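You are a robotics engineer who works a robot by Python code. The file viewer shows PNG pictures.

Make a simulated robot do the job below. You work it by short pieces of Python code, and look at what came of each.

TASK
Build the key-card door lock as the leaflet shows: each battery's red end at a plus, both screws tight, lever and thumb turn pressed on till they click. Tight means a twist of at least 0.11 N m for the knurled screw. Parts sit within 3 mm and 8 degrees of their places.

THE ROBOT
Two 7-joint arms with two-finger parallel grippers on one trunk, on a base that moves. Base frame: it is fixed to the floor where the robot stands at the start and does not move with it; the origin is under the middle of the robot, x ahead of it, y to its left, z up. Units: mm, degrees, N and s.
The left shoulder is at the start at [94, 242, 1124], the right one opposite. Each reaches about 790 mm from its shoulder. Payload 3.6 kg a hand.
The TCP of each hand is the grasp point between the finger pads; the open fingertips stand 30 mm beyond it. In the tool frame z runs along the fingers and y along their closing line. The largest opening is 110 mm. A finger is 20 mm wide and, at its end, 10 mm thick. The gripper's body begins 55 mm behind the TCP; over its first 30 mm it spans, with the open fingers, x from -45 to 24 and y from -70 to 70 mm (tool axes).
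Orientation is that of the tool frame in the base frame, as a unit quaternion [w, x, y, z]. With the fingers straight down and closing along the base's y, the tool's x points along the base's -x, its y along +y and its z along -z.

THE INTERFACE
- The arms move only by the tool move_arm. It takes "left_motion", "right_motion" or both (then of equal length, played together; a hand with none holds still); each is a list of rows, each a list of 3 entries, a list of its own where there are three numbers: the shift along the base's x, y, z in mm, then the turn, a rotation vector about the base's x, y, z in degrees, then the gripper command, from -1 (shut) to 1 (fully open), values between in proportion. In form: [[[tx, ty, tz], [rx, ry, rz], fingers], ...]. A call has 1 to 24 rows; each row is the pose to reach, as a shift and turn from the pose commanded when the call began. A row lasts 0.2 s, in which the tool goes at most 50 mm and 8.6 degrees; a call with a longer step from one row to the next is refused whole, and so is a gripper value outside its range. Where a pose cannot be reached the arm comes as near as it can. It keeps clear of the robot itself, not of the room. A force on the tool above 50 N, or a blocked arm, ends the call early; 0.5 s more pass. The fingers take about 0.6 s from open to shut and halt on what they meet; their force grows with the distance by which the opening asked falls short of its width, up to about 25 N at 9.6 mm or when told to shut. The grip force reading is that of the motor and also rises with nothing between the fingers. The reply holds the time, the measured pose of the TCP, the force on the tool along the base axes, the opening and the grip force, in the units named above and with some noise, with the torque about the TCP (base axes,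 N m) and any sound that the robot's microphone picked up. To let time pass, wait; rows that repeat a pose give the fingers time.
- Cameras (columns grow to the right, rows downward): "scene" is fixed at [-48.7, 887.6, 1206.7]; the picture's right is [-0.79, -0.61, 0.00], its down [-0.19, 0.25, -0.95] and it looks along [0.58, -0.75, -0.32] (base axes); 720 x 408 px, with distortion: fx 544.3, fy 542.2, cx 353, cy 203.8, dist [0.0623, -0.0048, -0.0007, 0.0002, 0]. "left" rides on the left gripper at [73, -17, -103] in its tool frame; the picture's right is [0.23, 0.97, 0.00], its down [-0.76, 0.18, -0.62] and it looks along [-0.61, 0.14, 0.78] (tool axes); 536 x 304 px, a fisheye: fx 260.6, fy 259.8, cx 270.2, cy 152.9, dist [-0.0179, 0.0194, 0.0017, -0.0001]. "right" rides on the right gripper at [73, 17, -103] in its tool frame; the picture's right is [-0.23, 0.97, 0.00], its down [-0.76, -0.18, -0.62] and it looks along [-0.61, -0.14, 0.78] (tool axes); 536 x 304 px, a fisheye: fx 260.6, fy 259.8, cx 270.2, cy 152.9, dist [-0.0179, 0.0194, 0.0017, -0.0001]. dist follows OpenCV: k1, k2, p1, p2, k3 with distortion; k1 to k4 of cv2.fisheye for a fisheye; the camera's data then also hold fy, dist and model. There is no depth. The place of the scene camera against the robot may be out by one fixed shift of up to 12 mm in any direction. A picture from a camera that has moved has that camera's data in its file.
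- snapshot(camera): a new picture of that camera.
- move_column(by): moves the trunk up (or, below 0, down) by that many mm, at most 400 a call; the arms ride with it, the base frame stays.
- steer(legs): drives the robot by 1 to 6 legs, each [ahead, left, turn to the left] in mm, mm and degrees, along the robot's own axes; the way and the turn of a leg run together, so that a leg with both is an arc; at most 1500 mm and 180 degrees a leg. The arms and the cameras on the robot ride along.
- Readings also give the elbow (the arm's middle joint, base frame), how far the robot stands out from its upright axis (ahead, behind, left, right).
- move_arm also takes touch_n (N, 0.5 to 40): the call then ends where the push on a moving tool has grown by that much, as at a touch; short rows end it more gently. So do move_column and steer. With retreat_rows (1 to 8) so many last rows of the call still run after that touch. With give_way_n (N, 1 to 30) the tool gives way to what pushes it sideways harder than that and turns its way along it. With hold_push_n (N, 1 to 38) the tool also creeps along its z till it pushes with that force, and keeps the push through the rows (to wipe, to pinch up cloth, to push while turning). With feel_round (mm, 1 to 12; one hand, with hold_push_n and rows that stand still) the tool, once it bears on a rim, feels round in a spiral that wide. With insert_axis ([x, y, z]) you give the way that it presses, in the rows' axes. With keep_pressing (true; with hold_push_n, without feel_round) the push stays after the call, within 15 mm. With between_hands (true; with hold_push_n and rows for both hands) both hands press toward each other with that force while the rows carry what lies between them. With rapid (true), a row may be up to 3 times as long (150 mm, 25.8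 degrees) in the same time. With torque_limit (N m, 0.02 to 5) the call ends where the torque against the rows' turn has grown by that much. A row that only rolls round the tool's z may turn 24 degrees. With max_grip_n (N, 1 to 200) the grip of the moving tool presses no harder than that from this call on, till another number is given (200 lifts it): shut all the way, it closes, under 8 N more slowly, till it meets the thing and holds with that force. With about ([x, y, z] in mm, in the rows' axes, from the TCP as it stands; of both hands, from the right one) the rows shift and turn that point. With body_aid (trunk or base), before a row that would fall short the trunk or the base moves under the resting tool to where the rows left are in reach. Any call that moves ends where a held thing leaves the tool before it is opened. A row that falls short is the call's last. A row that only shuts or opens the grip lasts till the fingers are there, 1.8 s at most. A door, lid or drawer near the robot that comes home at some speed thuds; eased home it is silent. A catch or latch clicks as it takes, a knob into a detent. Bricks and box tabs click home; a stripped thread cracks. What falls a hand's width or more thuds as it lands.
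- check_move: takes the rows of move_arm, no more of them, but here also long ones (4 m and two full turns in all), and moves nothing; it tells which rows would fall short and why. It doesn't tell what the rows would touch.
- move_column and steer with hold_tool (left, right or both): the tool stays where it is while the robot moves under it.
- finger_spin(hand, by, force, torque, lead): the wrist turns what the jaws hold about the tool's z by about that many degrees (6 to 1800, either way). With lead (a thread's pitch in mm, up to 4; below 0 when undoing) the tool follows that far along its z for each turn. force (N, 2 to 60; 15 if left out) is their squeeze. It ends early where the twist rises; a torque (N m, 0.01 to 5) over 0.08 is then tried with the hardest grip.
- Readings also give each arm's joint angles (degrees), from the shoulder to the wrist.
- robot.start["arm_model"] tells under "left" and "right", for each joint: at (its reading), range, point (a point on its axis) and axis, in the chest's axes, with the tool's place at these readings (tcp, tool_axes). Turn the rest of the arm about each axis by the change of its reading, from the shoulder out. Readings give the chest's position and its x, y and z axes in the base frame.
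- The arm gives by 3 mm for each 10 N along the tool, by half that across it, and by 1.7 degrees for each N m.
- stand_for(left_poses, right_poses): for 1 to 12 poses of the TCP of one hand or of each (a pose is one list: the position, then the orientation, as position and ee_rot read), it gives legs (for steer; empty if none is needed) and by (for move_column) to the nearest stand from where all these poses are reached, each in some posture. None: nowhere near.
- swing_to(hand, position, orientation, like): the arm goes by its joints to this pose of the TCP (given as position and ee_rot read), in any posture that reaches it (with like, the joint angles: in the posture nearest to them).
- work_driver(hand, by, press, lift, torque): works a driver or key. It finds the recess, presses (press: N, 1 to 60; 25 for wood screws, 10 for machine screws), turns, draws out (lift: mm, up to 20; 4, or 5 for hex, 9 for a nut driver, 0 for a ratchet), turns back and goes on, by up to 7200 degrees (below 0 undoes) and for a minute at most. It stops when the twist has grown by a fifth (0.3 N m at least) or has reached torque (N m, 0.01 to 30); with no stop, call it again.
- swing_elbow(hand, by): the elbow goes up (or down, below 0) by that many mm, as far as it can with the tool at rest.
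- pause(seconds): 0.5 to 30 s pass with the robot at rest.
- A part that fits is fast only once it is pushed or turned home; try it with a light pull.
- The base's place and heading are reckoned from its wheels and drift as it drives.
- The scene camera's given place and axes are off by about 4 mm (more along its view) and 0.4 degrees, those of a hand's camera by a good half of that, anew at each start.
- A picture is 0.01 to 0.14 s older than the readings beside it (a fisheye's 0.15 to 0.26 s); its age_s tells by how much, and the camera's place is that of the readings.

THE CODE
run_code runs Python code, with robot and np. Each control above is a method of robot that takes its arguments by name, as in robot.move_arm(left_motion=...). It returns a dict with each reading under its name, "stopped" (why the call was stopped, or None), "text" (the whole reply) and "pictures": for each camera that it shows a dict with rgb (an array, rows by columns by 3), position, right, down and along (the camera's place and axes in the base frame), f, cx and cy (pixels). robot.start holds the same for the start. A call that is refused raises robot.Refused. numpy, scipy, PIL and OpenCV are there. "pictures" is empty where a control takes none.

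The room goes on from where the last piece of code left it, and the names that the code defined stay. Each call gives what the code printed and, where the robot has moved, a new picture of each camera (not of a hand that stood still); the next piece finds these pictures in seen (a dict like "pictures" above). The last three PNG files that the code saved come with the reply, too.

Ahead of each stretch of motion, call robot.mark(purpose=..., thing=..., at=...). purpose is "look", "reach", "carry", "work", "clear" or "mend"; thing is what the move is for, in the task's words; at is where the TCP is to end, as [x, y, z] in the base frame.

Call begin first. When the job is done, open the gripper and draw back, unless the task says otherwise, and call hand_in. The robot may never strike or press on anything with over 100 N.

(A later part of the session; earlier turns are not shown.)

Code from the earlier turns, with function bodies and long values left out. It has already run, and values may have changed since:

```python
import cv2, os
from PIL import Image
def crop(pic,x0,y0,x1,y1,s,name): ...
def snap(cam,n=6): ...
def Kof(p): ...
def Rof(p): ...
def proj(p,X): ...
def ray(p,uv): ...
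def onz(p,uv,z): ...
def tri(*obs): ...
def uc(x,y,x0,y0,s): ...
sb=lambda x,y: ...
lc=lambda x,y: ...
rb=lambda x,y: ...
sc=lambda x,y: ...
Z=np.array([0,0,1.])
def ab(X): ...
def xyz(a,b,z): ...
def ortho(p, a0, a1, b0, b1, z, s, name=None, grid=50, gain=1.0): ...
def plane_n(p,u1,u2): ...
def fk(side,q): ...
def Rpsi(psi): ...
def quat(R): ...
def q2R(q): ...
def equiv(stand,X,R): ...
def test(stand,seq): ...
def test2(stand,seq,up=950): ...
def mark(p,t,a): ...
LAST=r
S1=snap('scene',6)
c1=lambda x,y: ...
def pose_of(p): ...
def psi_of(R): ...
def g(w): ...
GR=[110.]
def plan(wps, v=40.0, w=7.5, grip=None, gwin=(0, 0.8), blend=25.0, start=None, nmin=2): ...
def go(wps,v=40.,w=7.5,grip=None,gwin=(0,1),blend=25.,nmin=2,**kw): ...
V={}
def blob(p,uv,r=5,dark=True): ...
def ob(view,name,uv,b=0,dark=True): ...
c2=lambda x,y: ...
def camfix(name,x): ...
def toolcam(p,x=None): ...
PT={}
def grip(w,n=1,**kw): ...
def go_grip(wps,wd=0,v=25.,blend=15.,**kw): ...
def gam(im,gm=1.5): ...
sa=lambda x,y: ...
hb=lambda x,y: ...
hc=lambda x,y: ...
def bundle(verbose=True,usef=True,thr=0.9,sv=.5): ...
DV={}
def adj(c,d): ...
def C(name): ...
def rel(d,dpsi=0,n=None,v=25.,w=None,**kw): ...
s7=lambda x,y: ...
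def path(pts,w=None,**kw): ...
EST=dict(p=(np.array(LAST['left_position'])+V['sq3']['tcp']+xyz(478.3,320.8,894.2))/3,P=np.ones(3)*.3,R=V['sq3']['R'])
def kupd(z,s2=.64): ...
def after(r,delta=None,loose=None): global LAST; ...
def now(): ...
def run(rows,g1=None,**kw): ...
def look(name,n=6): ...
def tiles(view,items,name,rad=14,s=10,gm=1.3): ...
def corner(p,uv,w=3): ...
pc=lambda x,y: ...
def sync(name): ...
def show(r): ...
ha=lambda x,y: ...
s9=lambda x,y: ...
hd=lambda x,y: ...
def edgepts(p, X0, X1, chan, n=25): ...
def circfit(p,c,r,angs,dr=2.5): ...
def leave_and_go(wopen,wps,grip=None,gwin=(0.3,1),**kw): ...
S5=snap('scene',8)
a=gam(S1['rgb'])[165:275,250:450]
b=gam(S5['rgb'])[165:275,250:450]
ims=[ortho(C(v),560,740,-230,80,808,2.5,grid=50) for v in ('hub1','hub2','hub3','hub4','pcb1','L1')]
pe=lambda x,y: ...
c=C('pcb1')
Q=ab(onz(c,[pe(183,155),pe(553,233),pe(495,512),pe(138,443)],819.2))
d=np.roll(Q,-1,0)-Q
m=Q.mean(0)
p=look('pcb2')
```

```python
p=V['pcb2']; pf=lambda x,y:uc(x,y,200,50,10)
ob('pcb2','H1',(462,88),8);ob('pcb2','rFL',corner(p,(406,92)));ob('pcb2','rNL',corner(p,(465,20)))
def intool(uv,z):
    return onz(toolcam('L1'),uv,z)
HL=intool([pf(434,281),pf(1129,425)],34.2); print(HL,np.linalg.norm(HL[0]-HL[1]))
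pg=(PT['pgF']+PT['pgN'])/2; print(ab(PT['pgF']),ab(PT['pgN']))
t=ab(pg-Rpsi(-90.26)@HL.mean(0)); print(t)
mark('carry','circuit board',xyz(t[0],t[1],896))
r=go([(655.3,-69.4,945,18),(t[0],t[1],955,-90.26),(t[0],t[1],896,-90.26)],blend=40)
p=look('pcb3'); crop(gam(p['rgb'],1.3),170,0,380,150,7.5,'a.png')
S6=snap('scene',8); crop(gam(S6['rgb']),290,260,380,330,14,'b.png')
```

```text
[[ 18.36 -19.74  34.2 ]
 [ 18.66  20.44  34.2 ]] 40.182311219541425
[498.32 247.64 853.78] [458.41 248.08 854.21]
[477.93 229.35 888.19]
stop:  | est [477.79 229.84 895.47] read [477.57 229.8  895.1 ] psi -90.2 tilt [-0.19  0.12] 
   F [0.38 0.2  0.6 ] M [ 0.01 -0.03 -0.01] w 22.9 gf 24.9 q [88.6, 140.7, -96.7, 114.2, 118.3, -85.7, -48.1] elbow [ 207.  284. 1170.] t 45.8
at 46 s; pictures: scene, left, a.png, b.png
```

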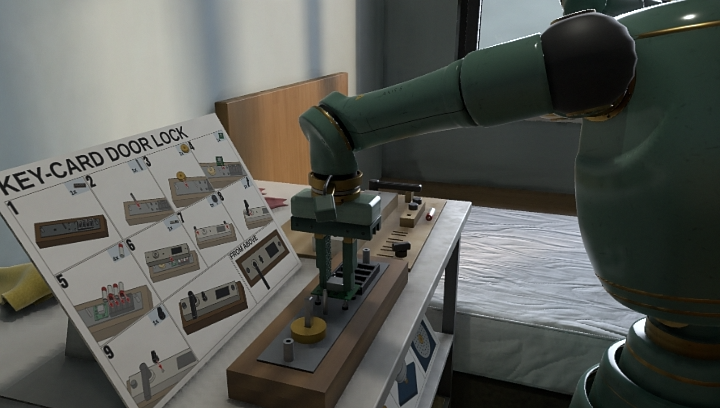

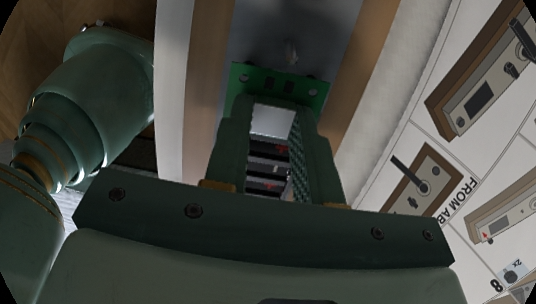

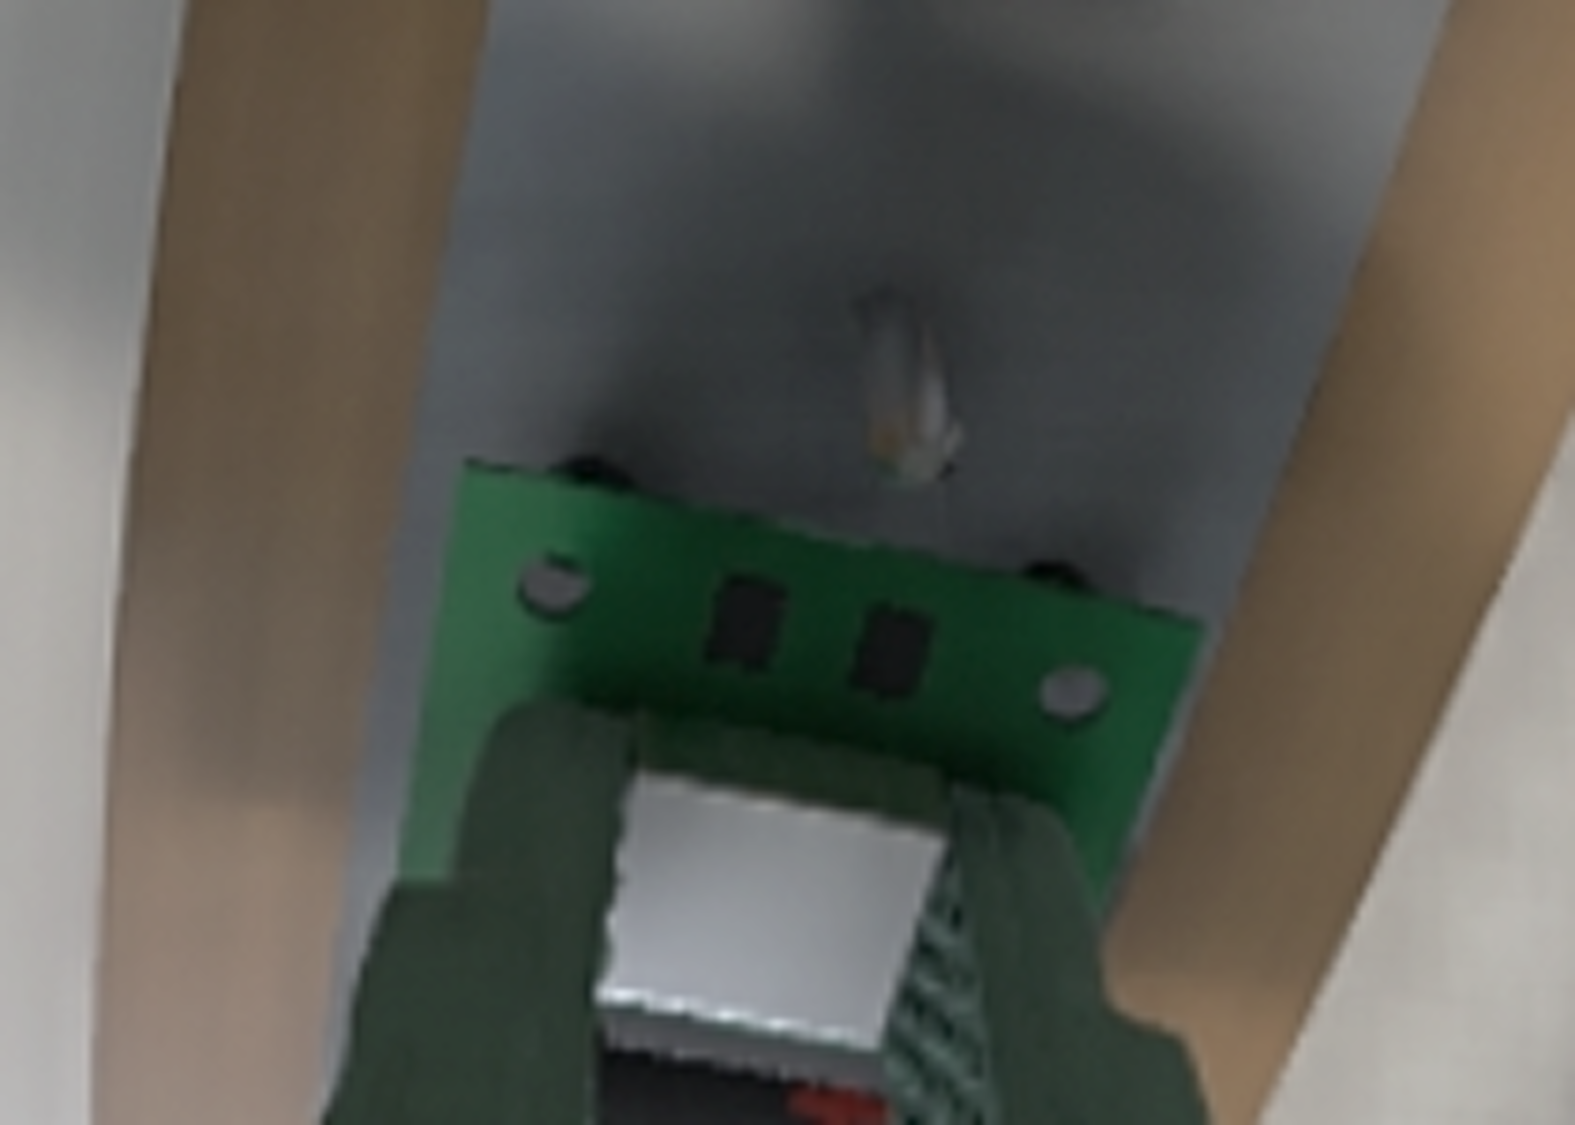

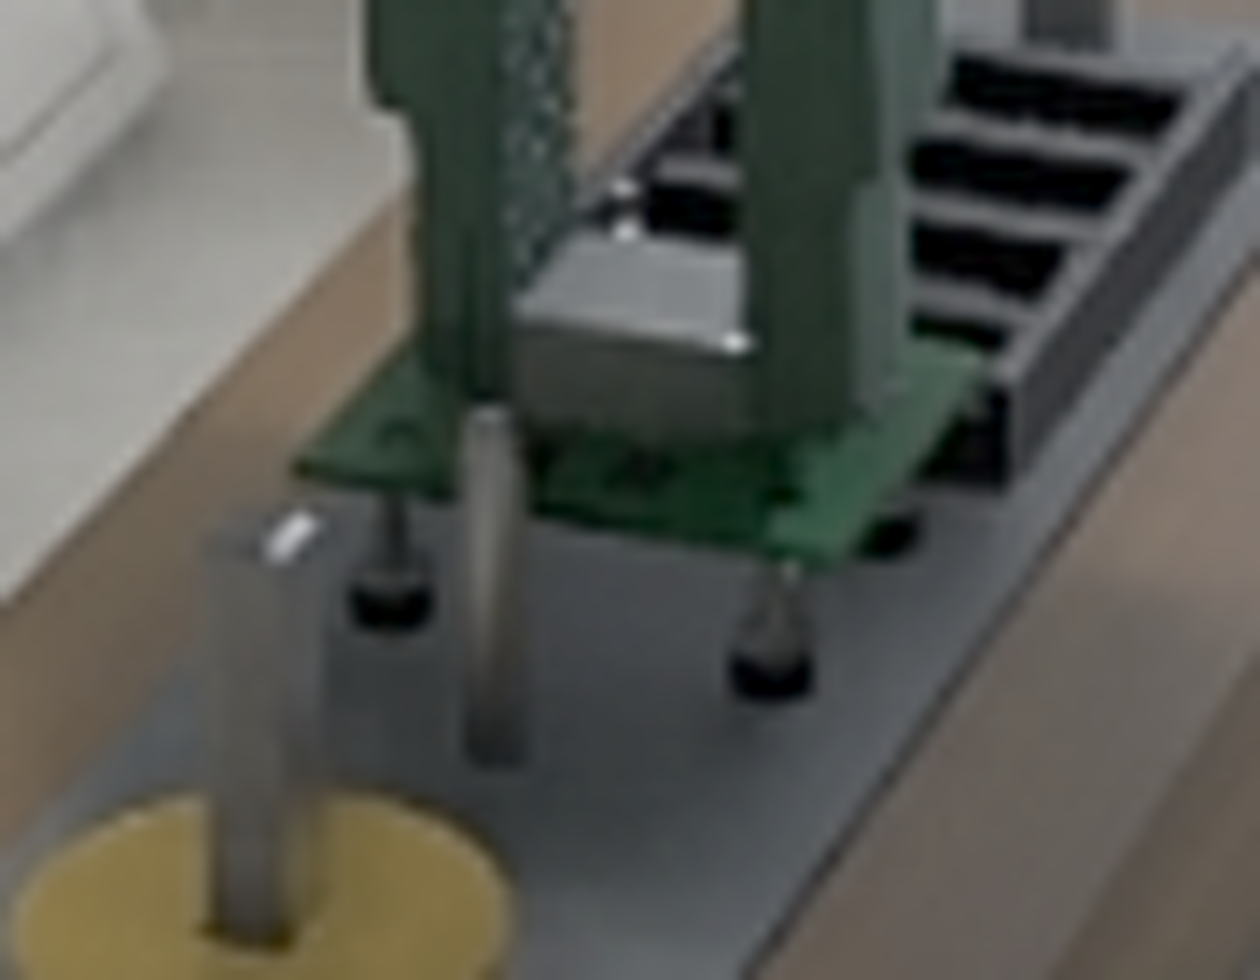

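```python
pg_=lambda x,y:uc(x,y,170,0,7.5); s14=lambda x,y:uc(x,y,290,260,14)
ob('pcb3','pin',pg_(915,447))
ob('pcb3','bN',pg_(464,468));ob('pcb3','bF',pg_(1205,627));ob('S','bF',s14(288,461));ob('S','bN',s14(828,552));ob('pcb3','bhF',pg_(1072,694));ob('S','bhF',s14(398,434))
bundle(sv=.6)
c=C('pcb3')
for n in ('pgF','pgN','pin','bN','bF','bhF','plNL','plFL','plNR'): print(n,ab(PT[n]))
print('plate edges',ab(onz(c,[pg_(488,10),pg_(412,440),pg_(340,900),pg_(1448,10),pg_(1290,450)],840.6)))
print('standoff bottoms',ab(onz(c,[pg_(599,456),pg_(1064,563)],840.6)))
print('holes',ab(onz(c,[pg_(553,586),pg_(1072,694)],EST['p'][2]+DV['pcb3'][2]-34.2)))
print('standoff in sq1',ab(onz(C('sq1'),[hc(1530,265),hc(1480,632)],840.6)))
def overlay(view,polys,box,s,name,gm=1.3,cam=None):
    p=V[view] if isinstance(view,str) else view; c=cam or C(view); x0,y0,x1,y1=box
    im=cv2.resize(gam(p['rgb'],gm)[y0:y1,x0:x1],None,fx=s,fy=s,interpolation=cv2.INTER_CUBIC)
    for pl in polys:
        uv=(proj(c,np.array([xyz(*q) for q in pl]))-[x0,y0]+.5)*s-.5
        cv2.polylines(im,[np.int32(np.round(uv*16))],False,(255,0,255),1,cv2.LINE_AA,4)
    Image.fromarray(im).save(name)
def circ(a,b,z,r): return [(a+r*np.cos(t),b+r*np.sin(t),z) for t in np.linspace(0,2*np.pi,40)]
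```

```text
mount [ 1.82 -0.53  2.74 -0.08 -0.15  0.07] sd [0.53 0.31 1.28 0.08 0.11 0.07] 
odo [ 2.23  1.27 -0.35] scene [ 9.43 -3.71  4.48  0.37 -0.31 -0.37] fing [ 1.04 -0.41]
L0 rms 0.21 [0.09 0.02 0.41] []
L1 rms 0.27 [0.38 0.99 0.4 ] []
S rms 0.26 [ 0.05 -0.04  0.03] [('H1', [-0.0, -1.5])]
hub1 rms 0.10 [-0.11 -1.06 -1.19] []
hub2 rms 0.08 [-0.29  0.57  0.53] []
hub3 rms 0.18 [-0.12  0.56 -0.5 ] []
pcb1 rms 0.21 [ 0.34 -0.17 -0.26] []
pcb2 rms 0.10 [ 0.62 -0.17 -0.28] []
pcb3 rms 0.06 [-0.12 -0.2  -0.14] []
sp1 rms 0.24 [-0.08  0.36  0.14] []
sp2 rms 0.12 [-0.07  0.01 -0.09] []
sq1 rms 0.17 [ 0.1  -0.52  0.14] []
sq2 rms 0.24 [-0.82 -0.35  0.55] []
f [ 0.54  0.17 -0.51 -0.17]
pgF [498.61 247.66 853.94]
pgN [458.73 248.12 854.39]
pin [478.79 268.89 877.07]
bN [450.17 255.89 861.58]
bF [506.08 256.09 861.61]
bhF [497.84 248.2  861.94]
plNL [444.42 388.38 841.9 ]
plFL [515.08 388.37 841.93]
plNR [443.02  89.72 840.71]
plate edges [[443.62 286.82 840.6 ]
 [443.76 249.96 840.6 ]
 [443.22 203.64 840.6 ]
 [515.39 306.47 840.6 ]
 [514.97 266.26 840.6 ]]
standoff bottoms [[459.28 251.51 840.6 ]
 [499.38 251.06 840.6 ]]
holes [[458.07 247.71 861.14]
 [498.06 247.86 861.14]]
standoff in sq1 [[459.04 252.1  840.6 ]
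 [499.31 251.51 840.6 ]]
at 46 s; pictures: none, as the robot has not moved
```

```python
sync('pcb3')
mark('carry','circuit board',xyz(478.4,229.3,881))
r=path([(0.7,-0.3,-2.0*i,-0.65) for i in range(1,11)],touch_n=4)
p=look('pcb4'); crop(gam(p['rgb'],1.3),170,0,380,150,6,'a.png')
S6=snap('scene',8); crop(gam(S6['rgb']),290,260,380,330,12,'b.png')
```

```text
sync [477.67 229.64 895.34]
stop: stopped in row 9 (left hand): the force on the tool changed by as much as was asked; the commanded pose now li | est [479.22 228.54 881.12] read [479.08 228.6  880.5 ] psi -91.0 tilt [-0.06  0.14] 
   F [-0.19  0.06  1.2 ] M [-0.01 -0.06 -0.02] w 22.9 gf 25.0 q [89.6, 139.7, -99.1, 113.7, 116.1, -83.8, -49.0] elbow [ 213.  286. 1167.] t 48.1
at 48 s; pictures: scene, left, a.png, b.png
```

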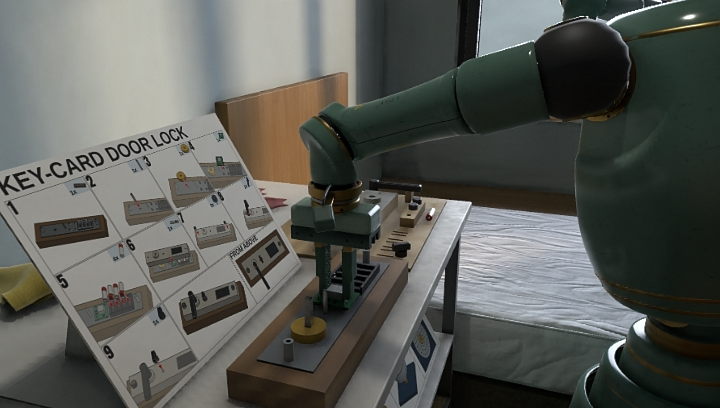

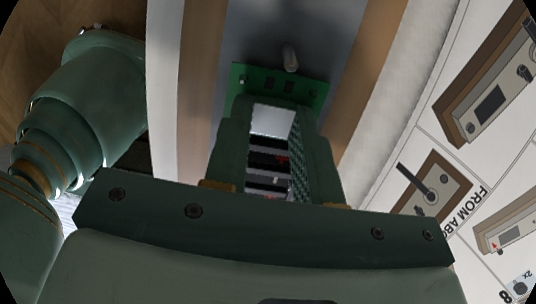

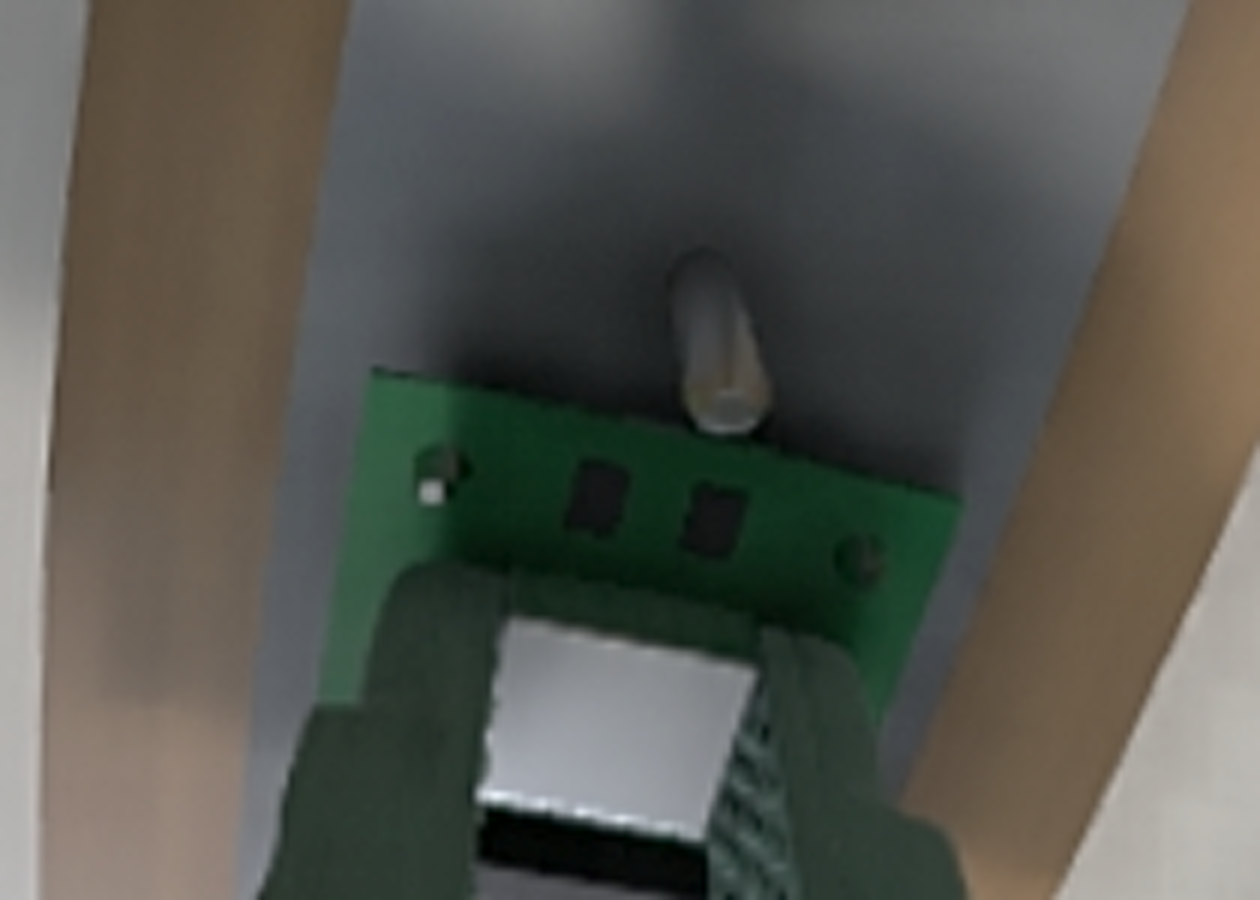

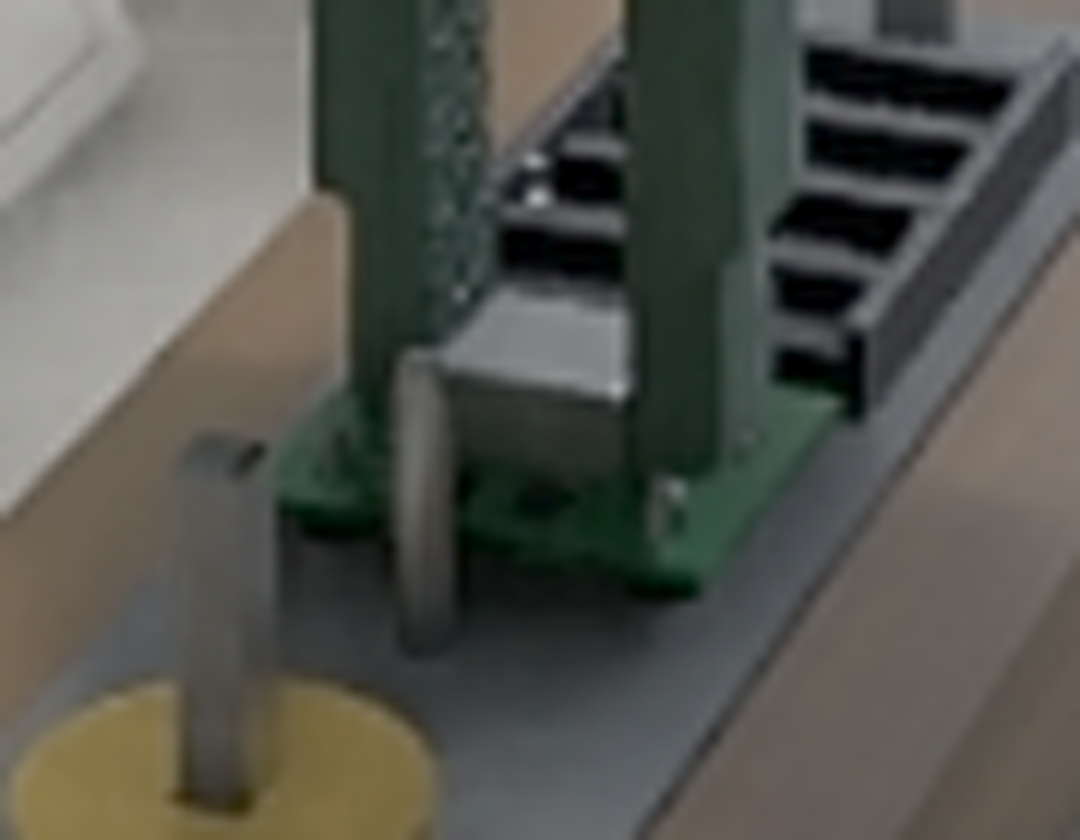

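```python
crop(gam(V['sq3']['rgb'],1.9),0,10,140,130,11,'a.png')
crop(gam(S5['rgb'],1.9),315,250,390,302,20,'b.png')
ims=[ortho(C(v),440,520,105,215,z,7,grid=10,gain=1.9) for v,z in (('sq1',843),('sq1',851),('hub3',843),('hub3',851))]
Image.fromarray(np.vstack([np.hstack(ims[i:i+2]) for i in (0,2)])).save('c.png')
```

```text
at 48 s; pictures: a.png, b.png, c.png
```

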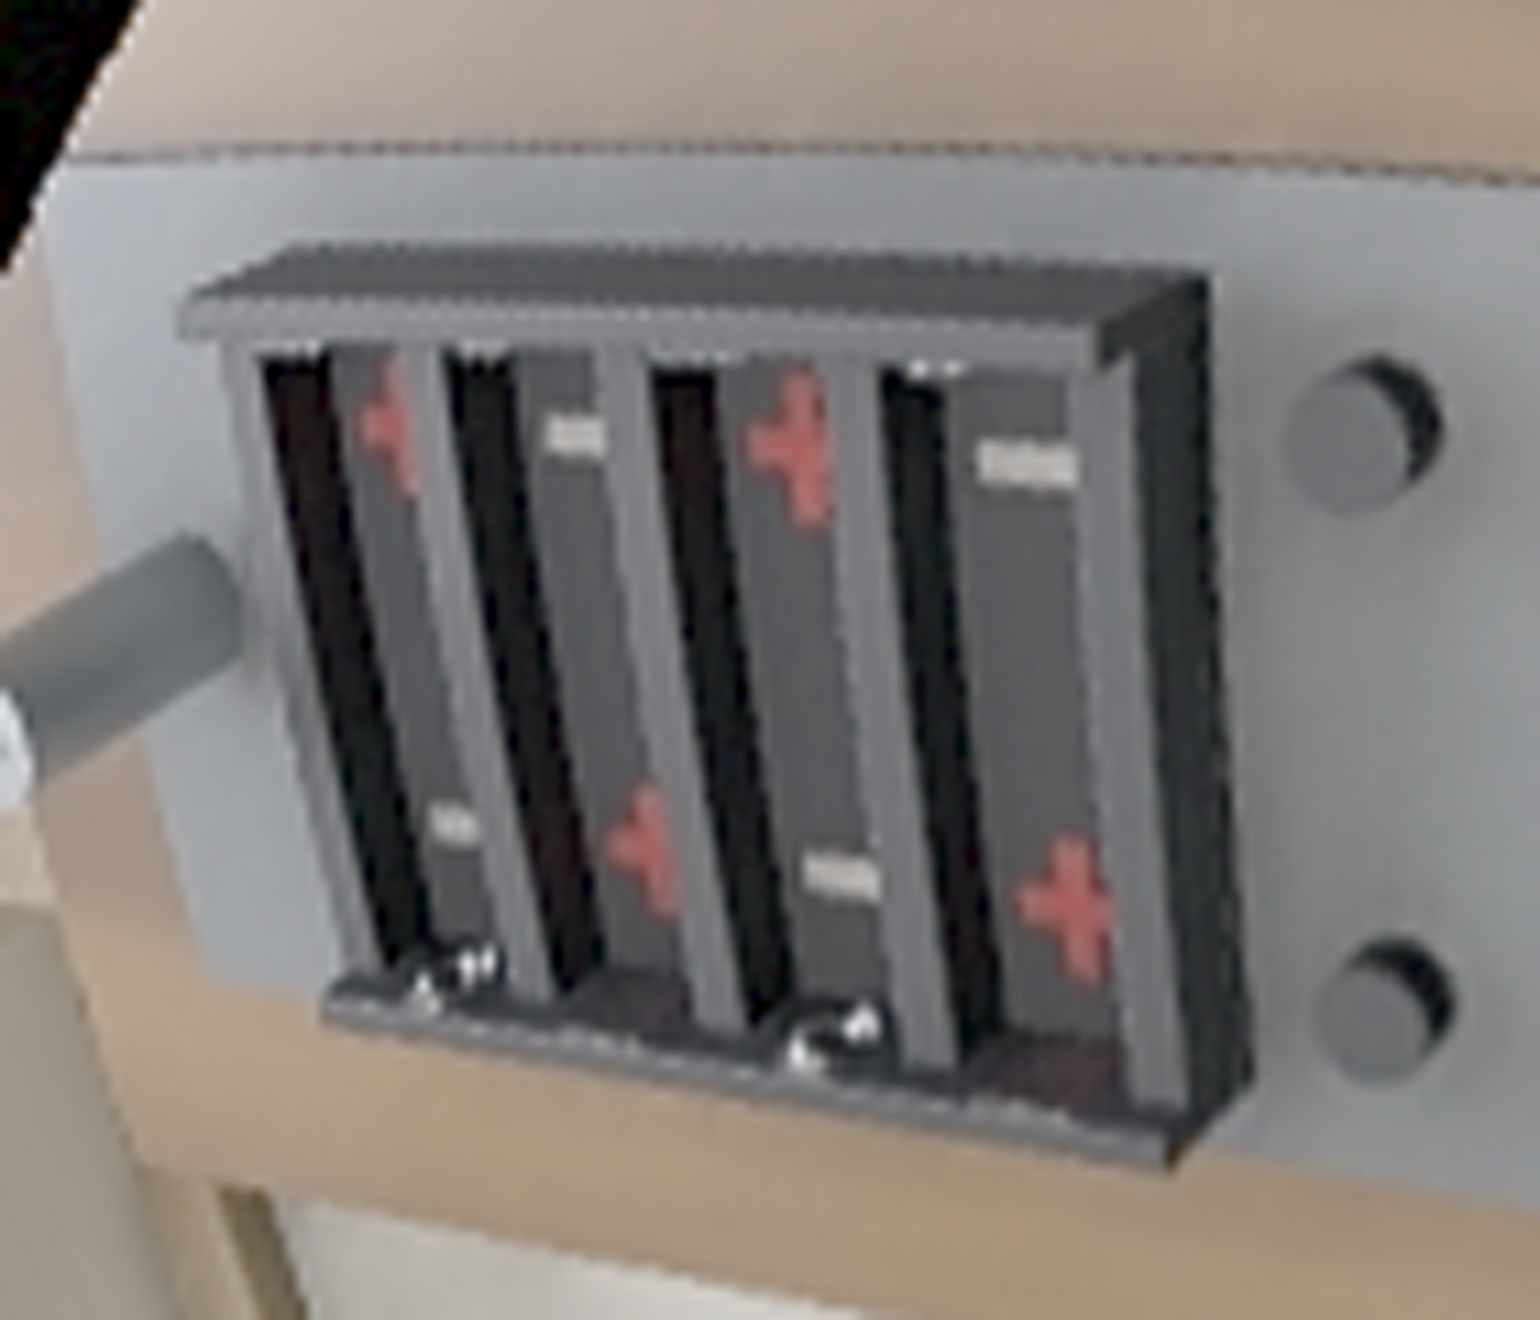

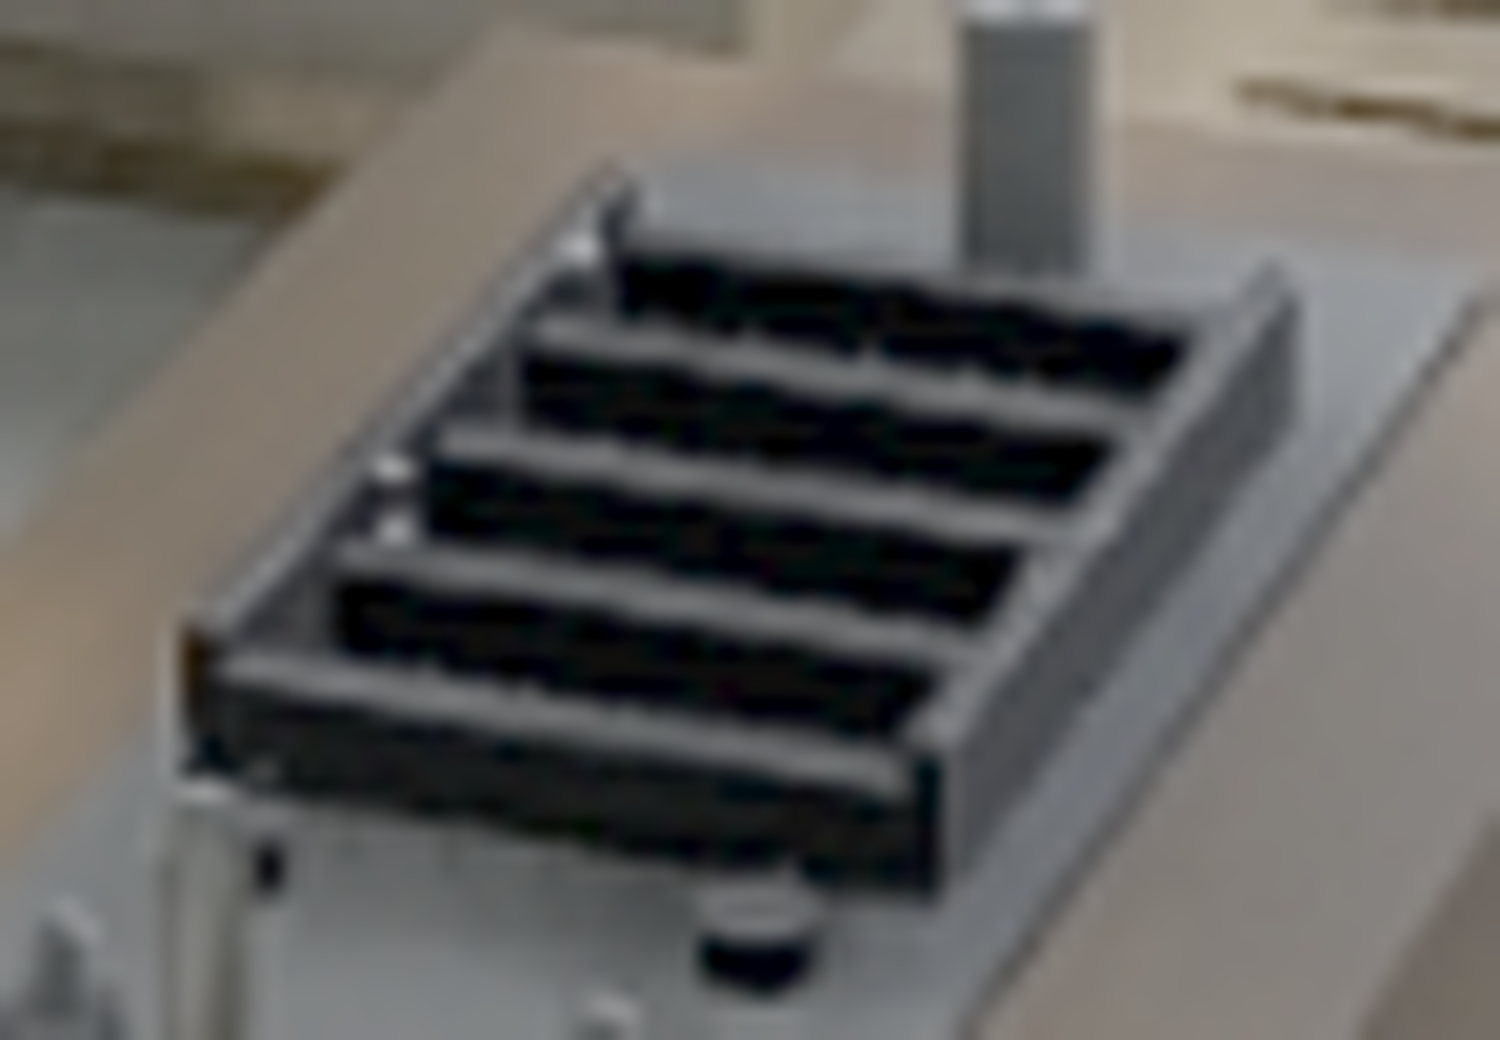

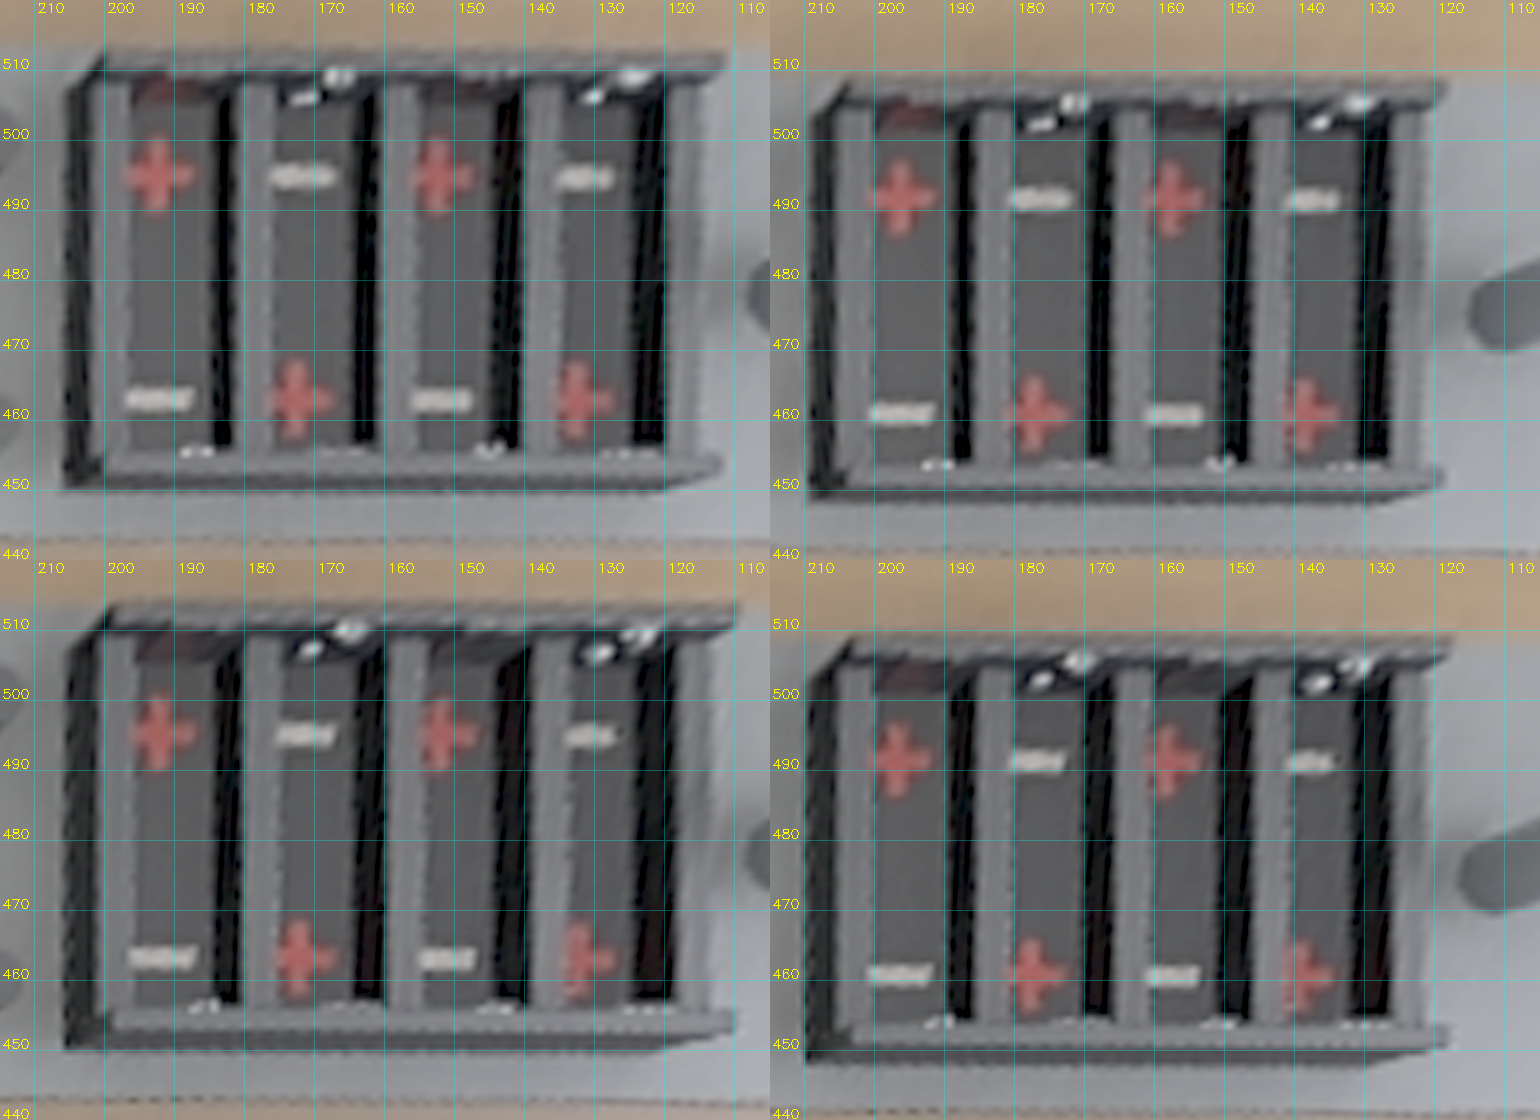

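```python
def batpolys(c,a,b,z,yaw,L=49.2,nub=1.2,r=7.2,red=12.5):
    u=np.array([np.cos(np.radians(yaw)),np.sin(np.radians(yaw)),0]); v=np.array([-u[1],u[0],0]); m=np.array([a,b,z]); T=L+nub
    ring=lambda s,r:[m+u*s+v*r*np.cos(t)+Z*r*np.sin(t) for t in np.linspace(0,2*np.pi,40)]
    e=ab(c['position'])-m; e-=u*(e@u); D=np.linalg.norm(e); e/=D; n=np.cross(u,e); k=r/D
    out=[ring(-T/2,r),ring(-T/2+L,r),ring(T/2,2.6),ring(-T/2+L-red,r)]
    for sg in (1,-1):
        o=r*(k*e+sg*np.sqrt(1-k*k)*n); out.append([m+o+u*s for s in np.linspace(-T/2,-T/2+L,8)])
    return out
c=C('sp2')
overlay('sp2',batpolys(c,445,-242.5,812.7,92),(140,0,270,70),12,'a.png')
ortho(c,420,510,-300,-190,812.7,10,'b.png',grid=10)
print(ab(onz(c,[c2(75,288),c2(600,355)],805.5)),ab(onz(c,[c2(20,335),c2(600,410)],824.3)))
```

```text
[[ 467.45 -285.51  805.5 ]
 [ 465.34 -218.55  805.5 ]] [[ 467.04 -283.84  824.3 ]
 [ 464.9  -216.03  824.3 ]]
at 48 s; pictures: a.png, b.png
```

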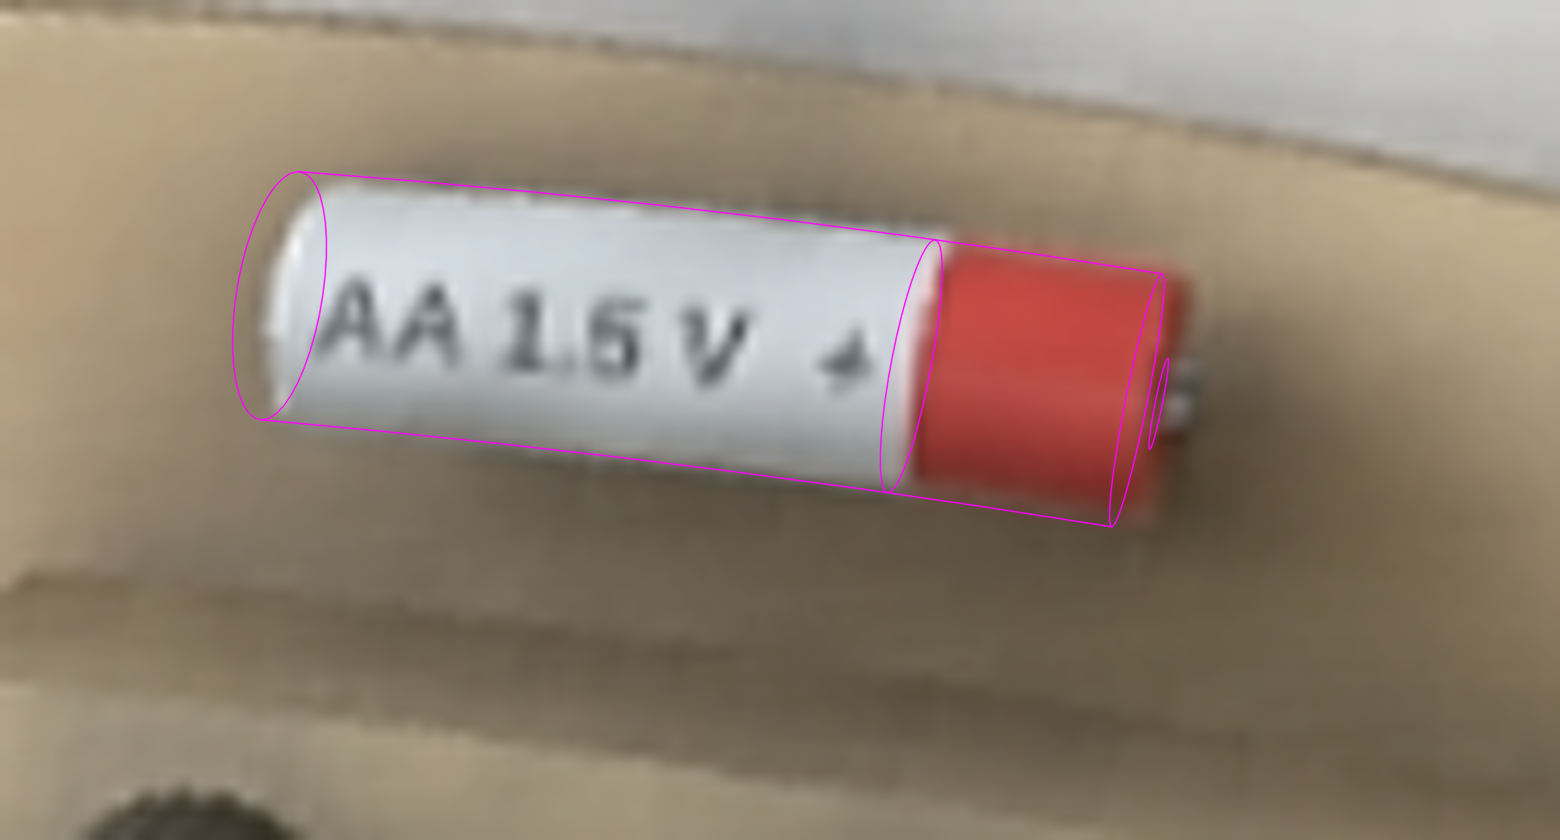

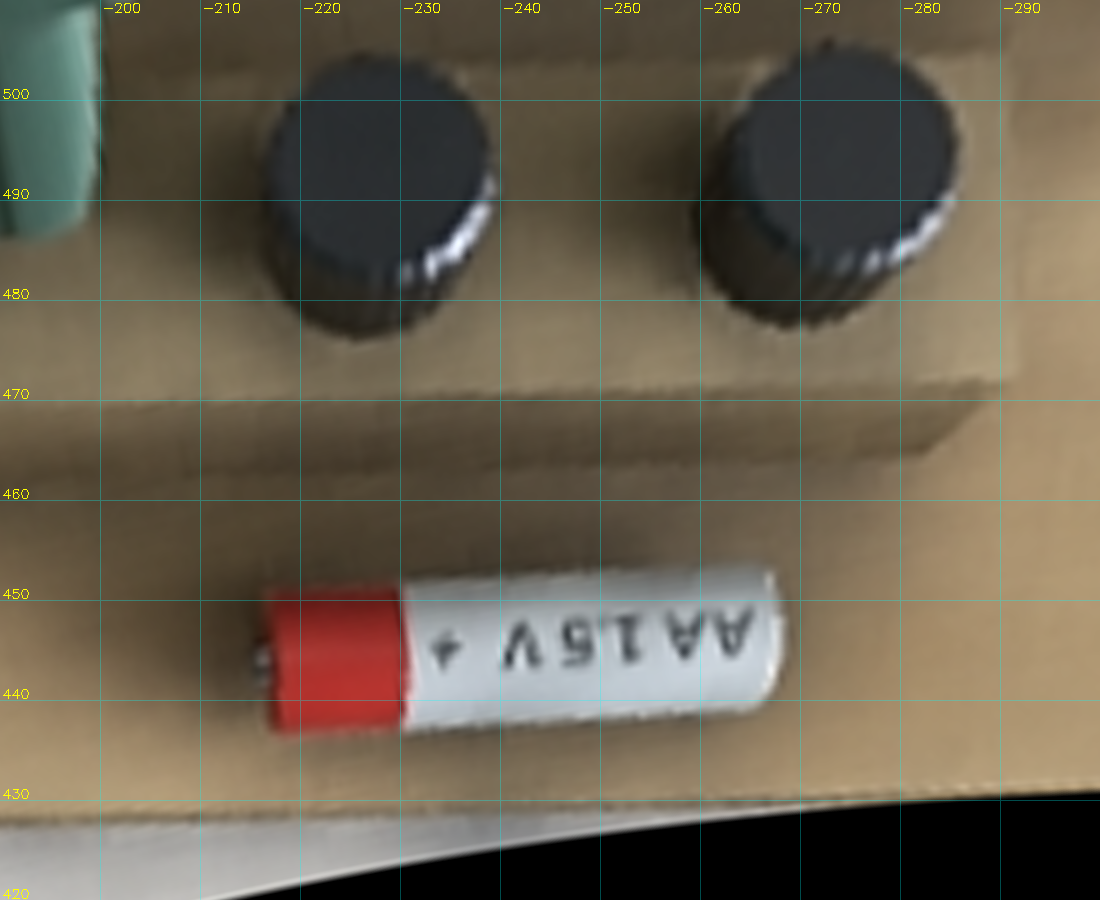

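```python
mark('clear','circuit board',xyz(479,229,940))
r=grip(33)
mark('reach','battery',xyz(443,-240.6,872))
r=go([(479,228.5,950,-91),(470,-20,945,-89),(443,-240.6,935,-87.2),(443,-240.6,872,-87.2)],blend=40,grip=22,gwin=(.4,1))
p=look('b4a')
overlay('b4a',batpolys(C('b4a'),445,-240.6,812.6,92.8,r=7.1),(200,20,380,160),8,'a.png')
ortho(C('b4a'),420,510,-300,-170,824.3,9,'b.png',grid=10)
S7=snap('scene',8); crop(gam(S7['rgb']),260,230,400,370,8,'c.png')
```

```text
stop:  | est [478.47 228.57 880.32] read [477.04 229.44 879.8 ] psi -91.0 tilt [-0.09  0.14] 
   F [ 0.67 -0.53  0.5 ] M [ 0.01 -0.01  0.01] w 33.0 gf 0.1 q [89.6, 139.9, -99.2, 113.8, 116.1, -83.7, -49.2] elbow [ 210.  283. 1164.] t 48.8
    left_mean force : [0.29, 0.01, 0.82]
stop:  | est [ 442.81 -240.87  871.99] read [ 442.34 -241.11  871.9 ] psi -87.4 tilt [-0.17 -0.07] 
   F [ 0.26 -0.5   0.5 ] M [-0.03 -0.02  0.01] w 22.1 gf 0.1 q [57.8, 55.6, -50.5, 125.9, 118.9, -130.7, 64.6] elbow [ 488.   39. 1002.] t 52.4
at 52 s; pictures: scene, left, a.png, b.png, c.png
```

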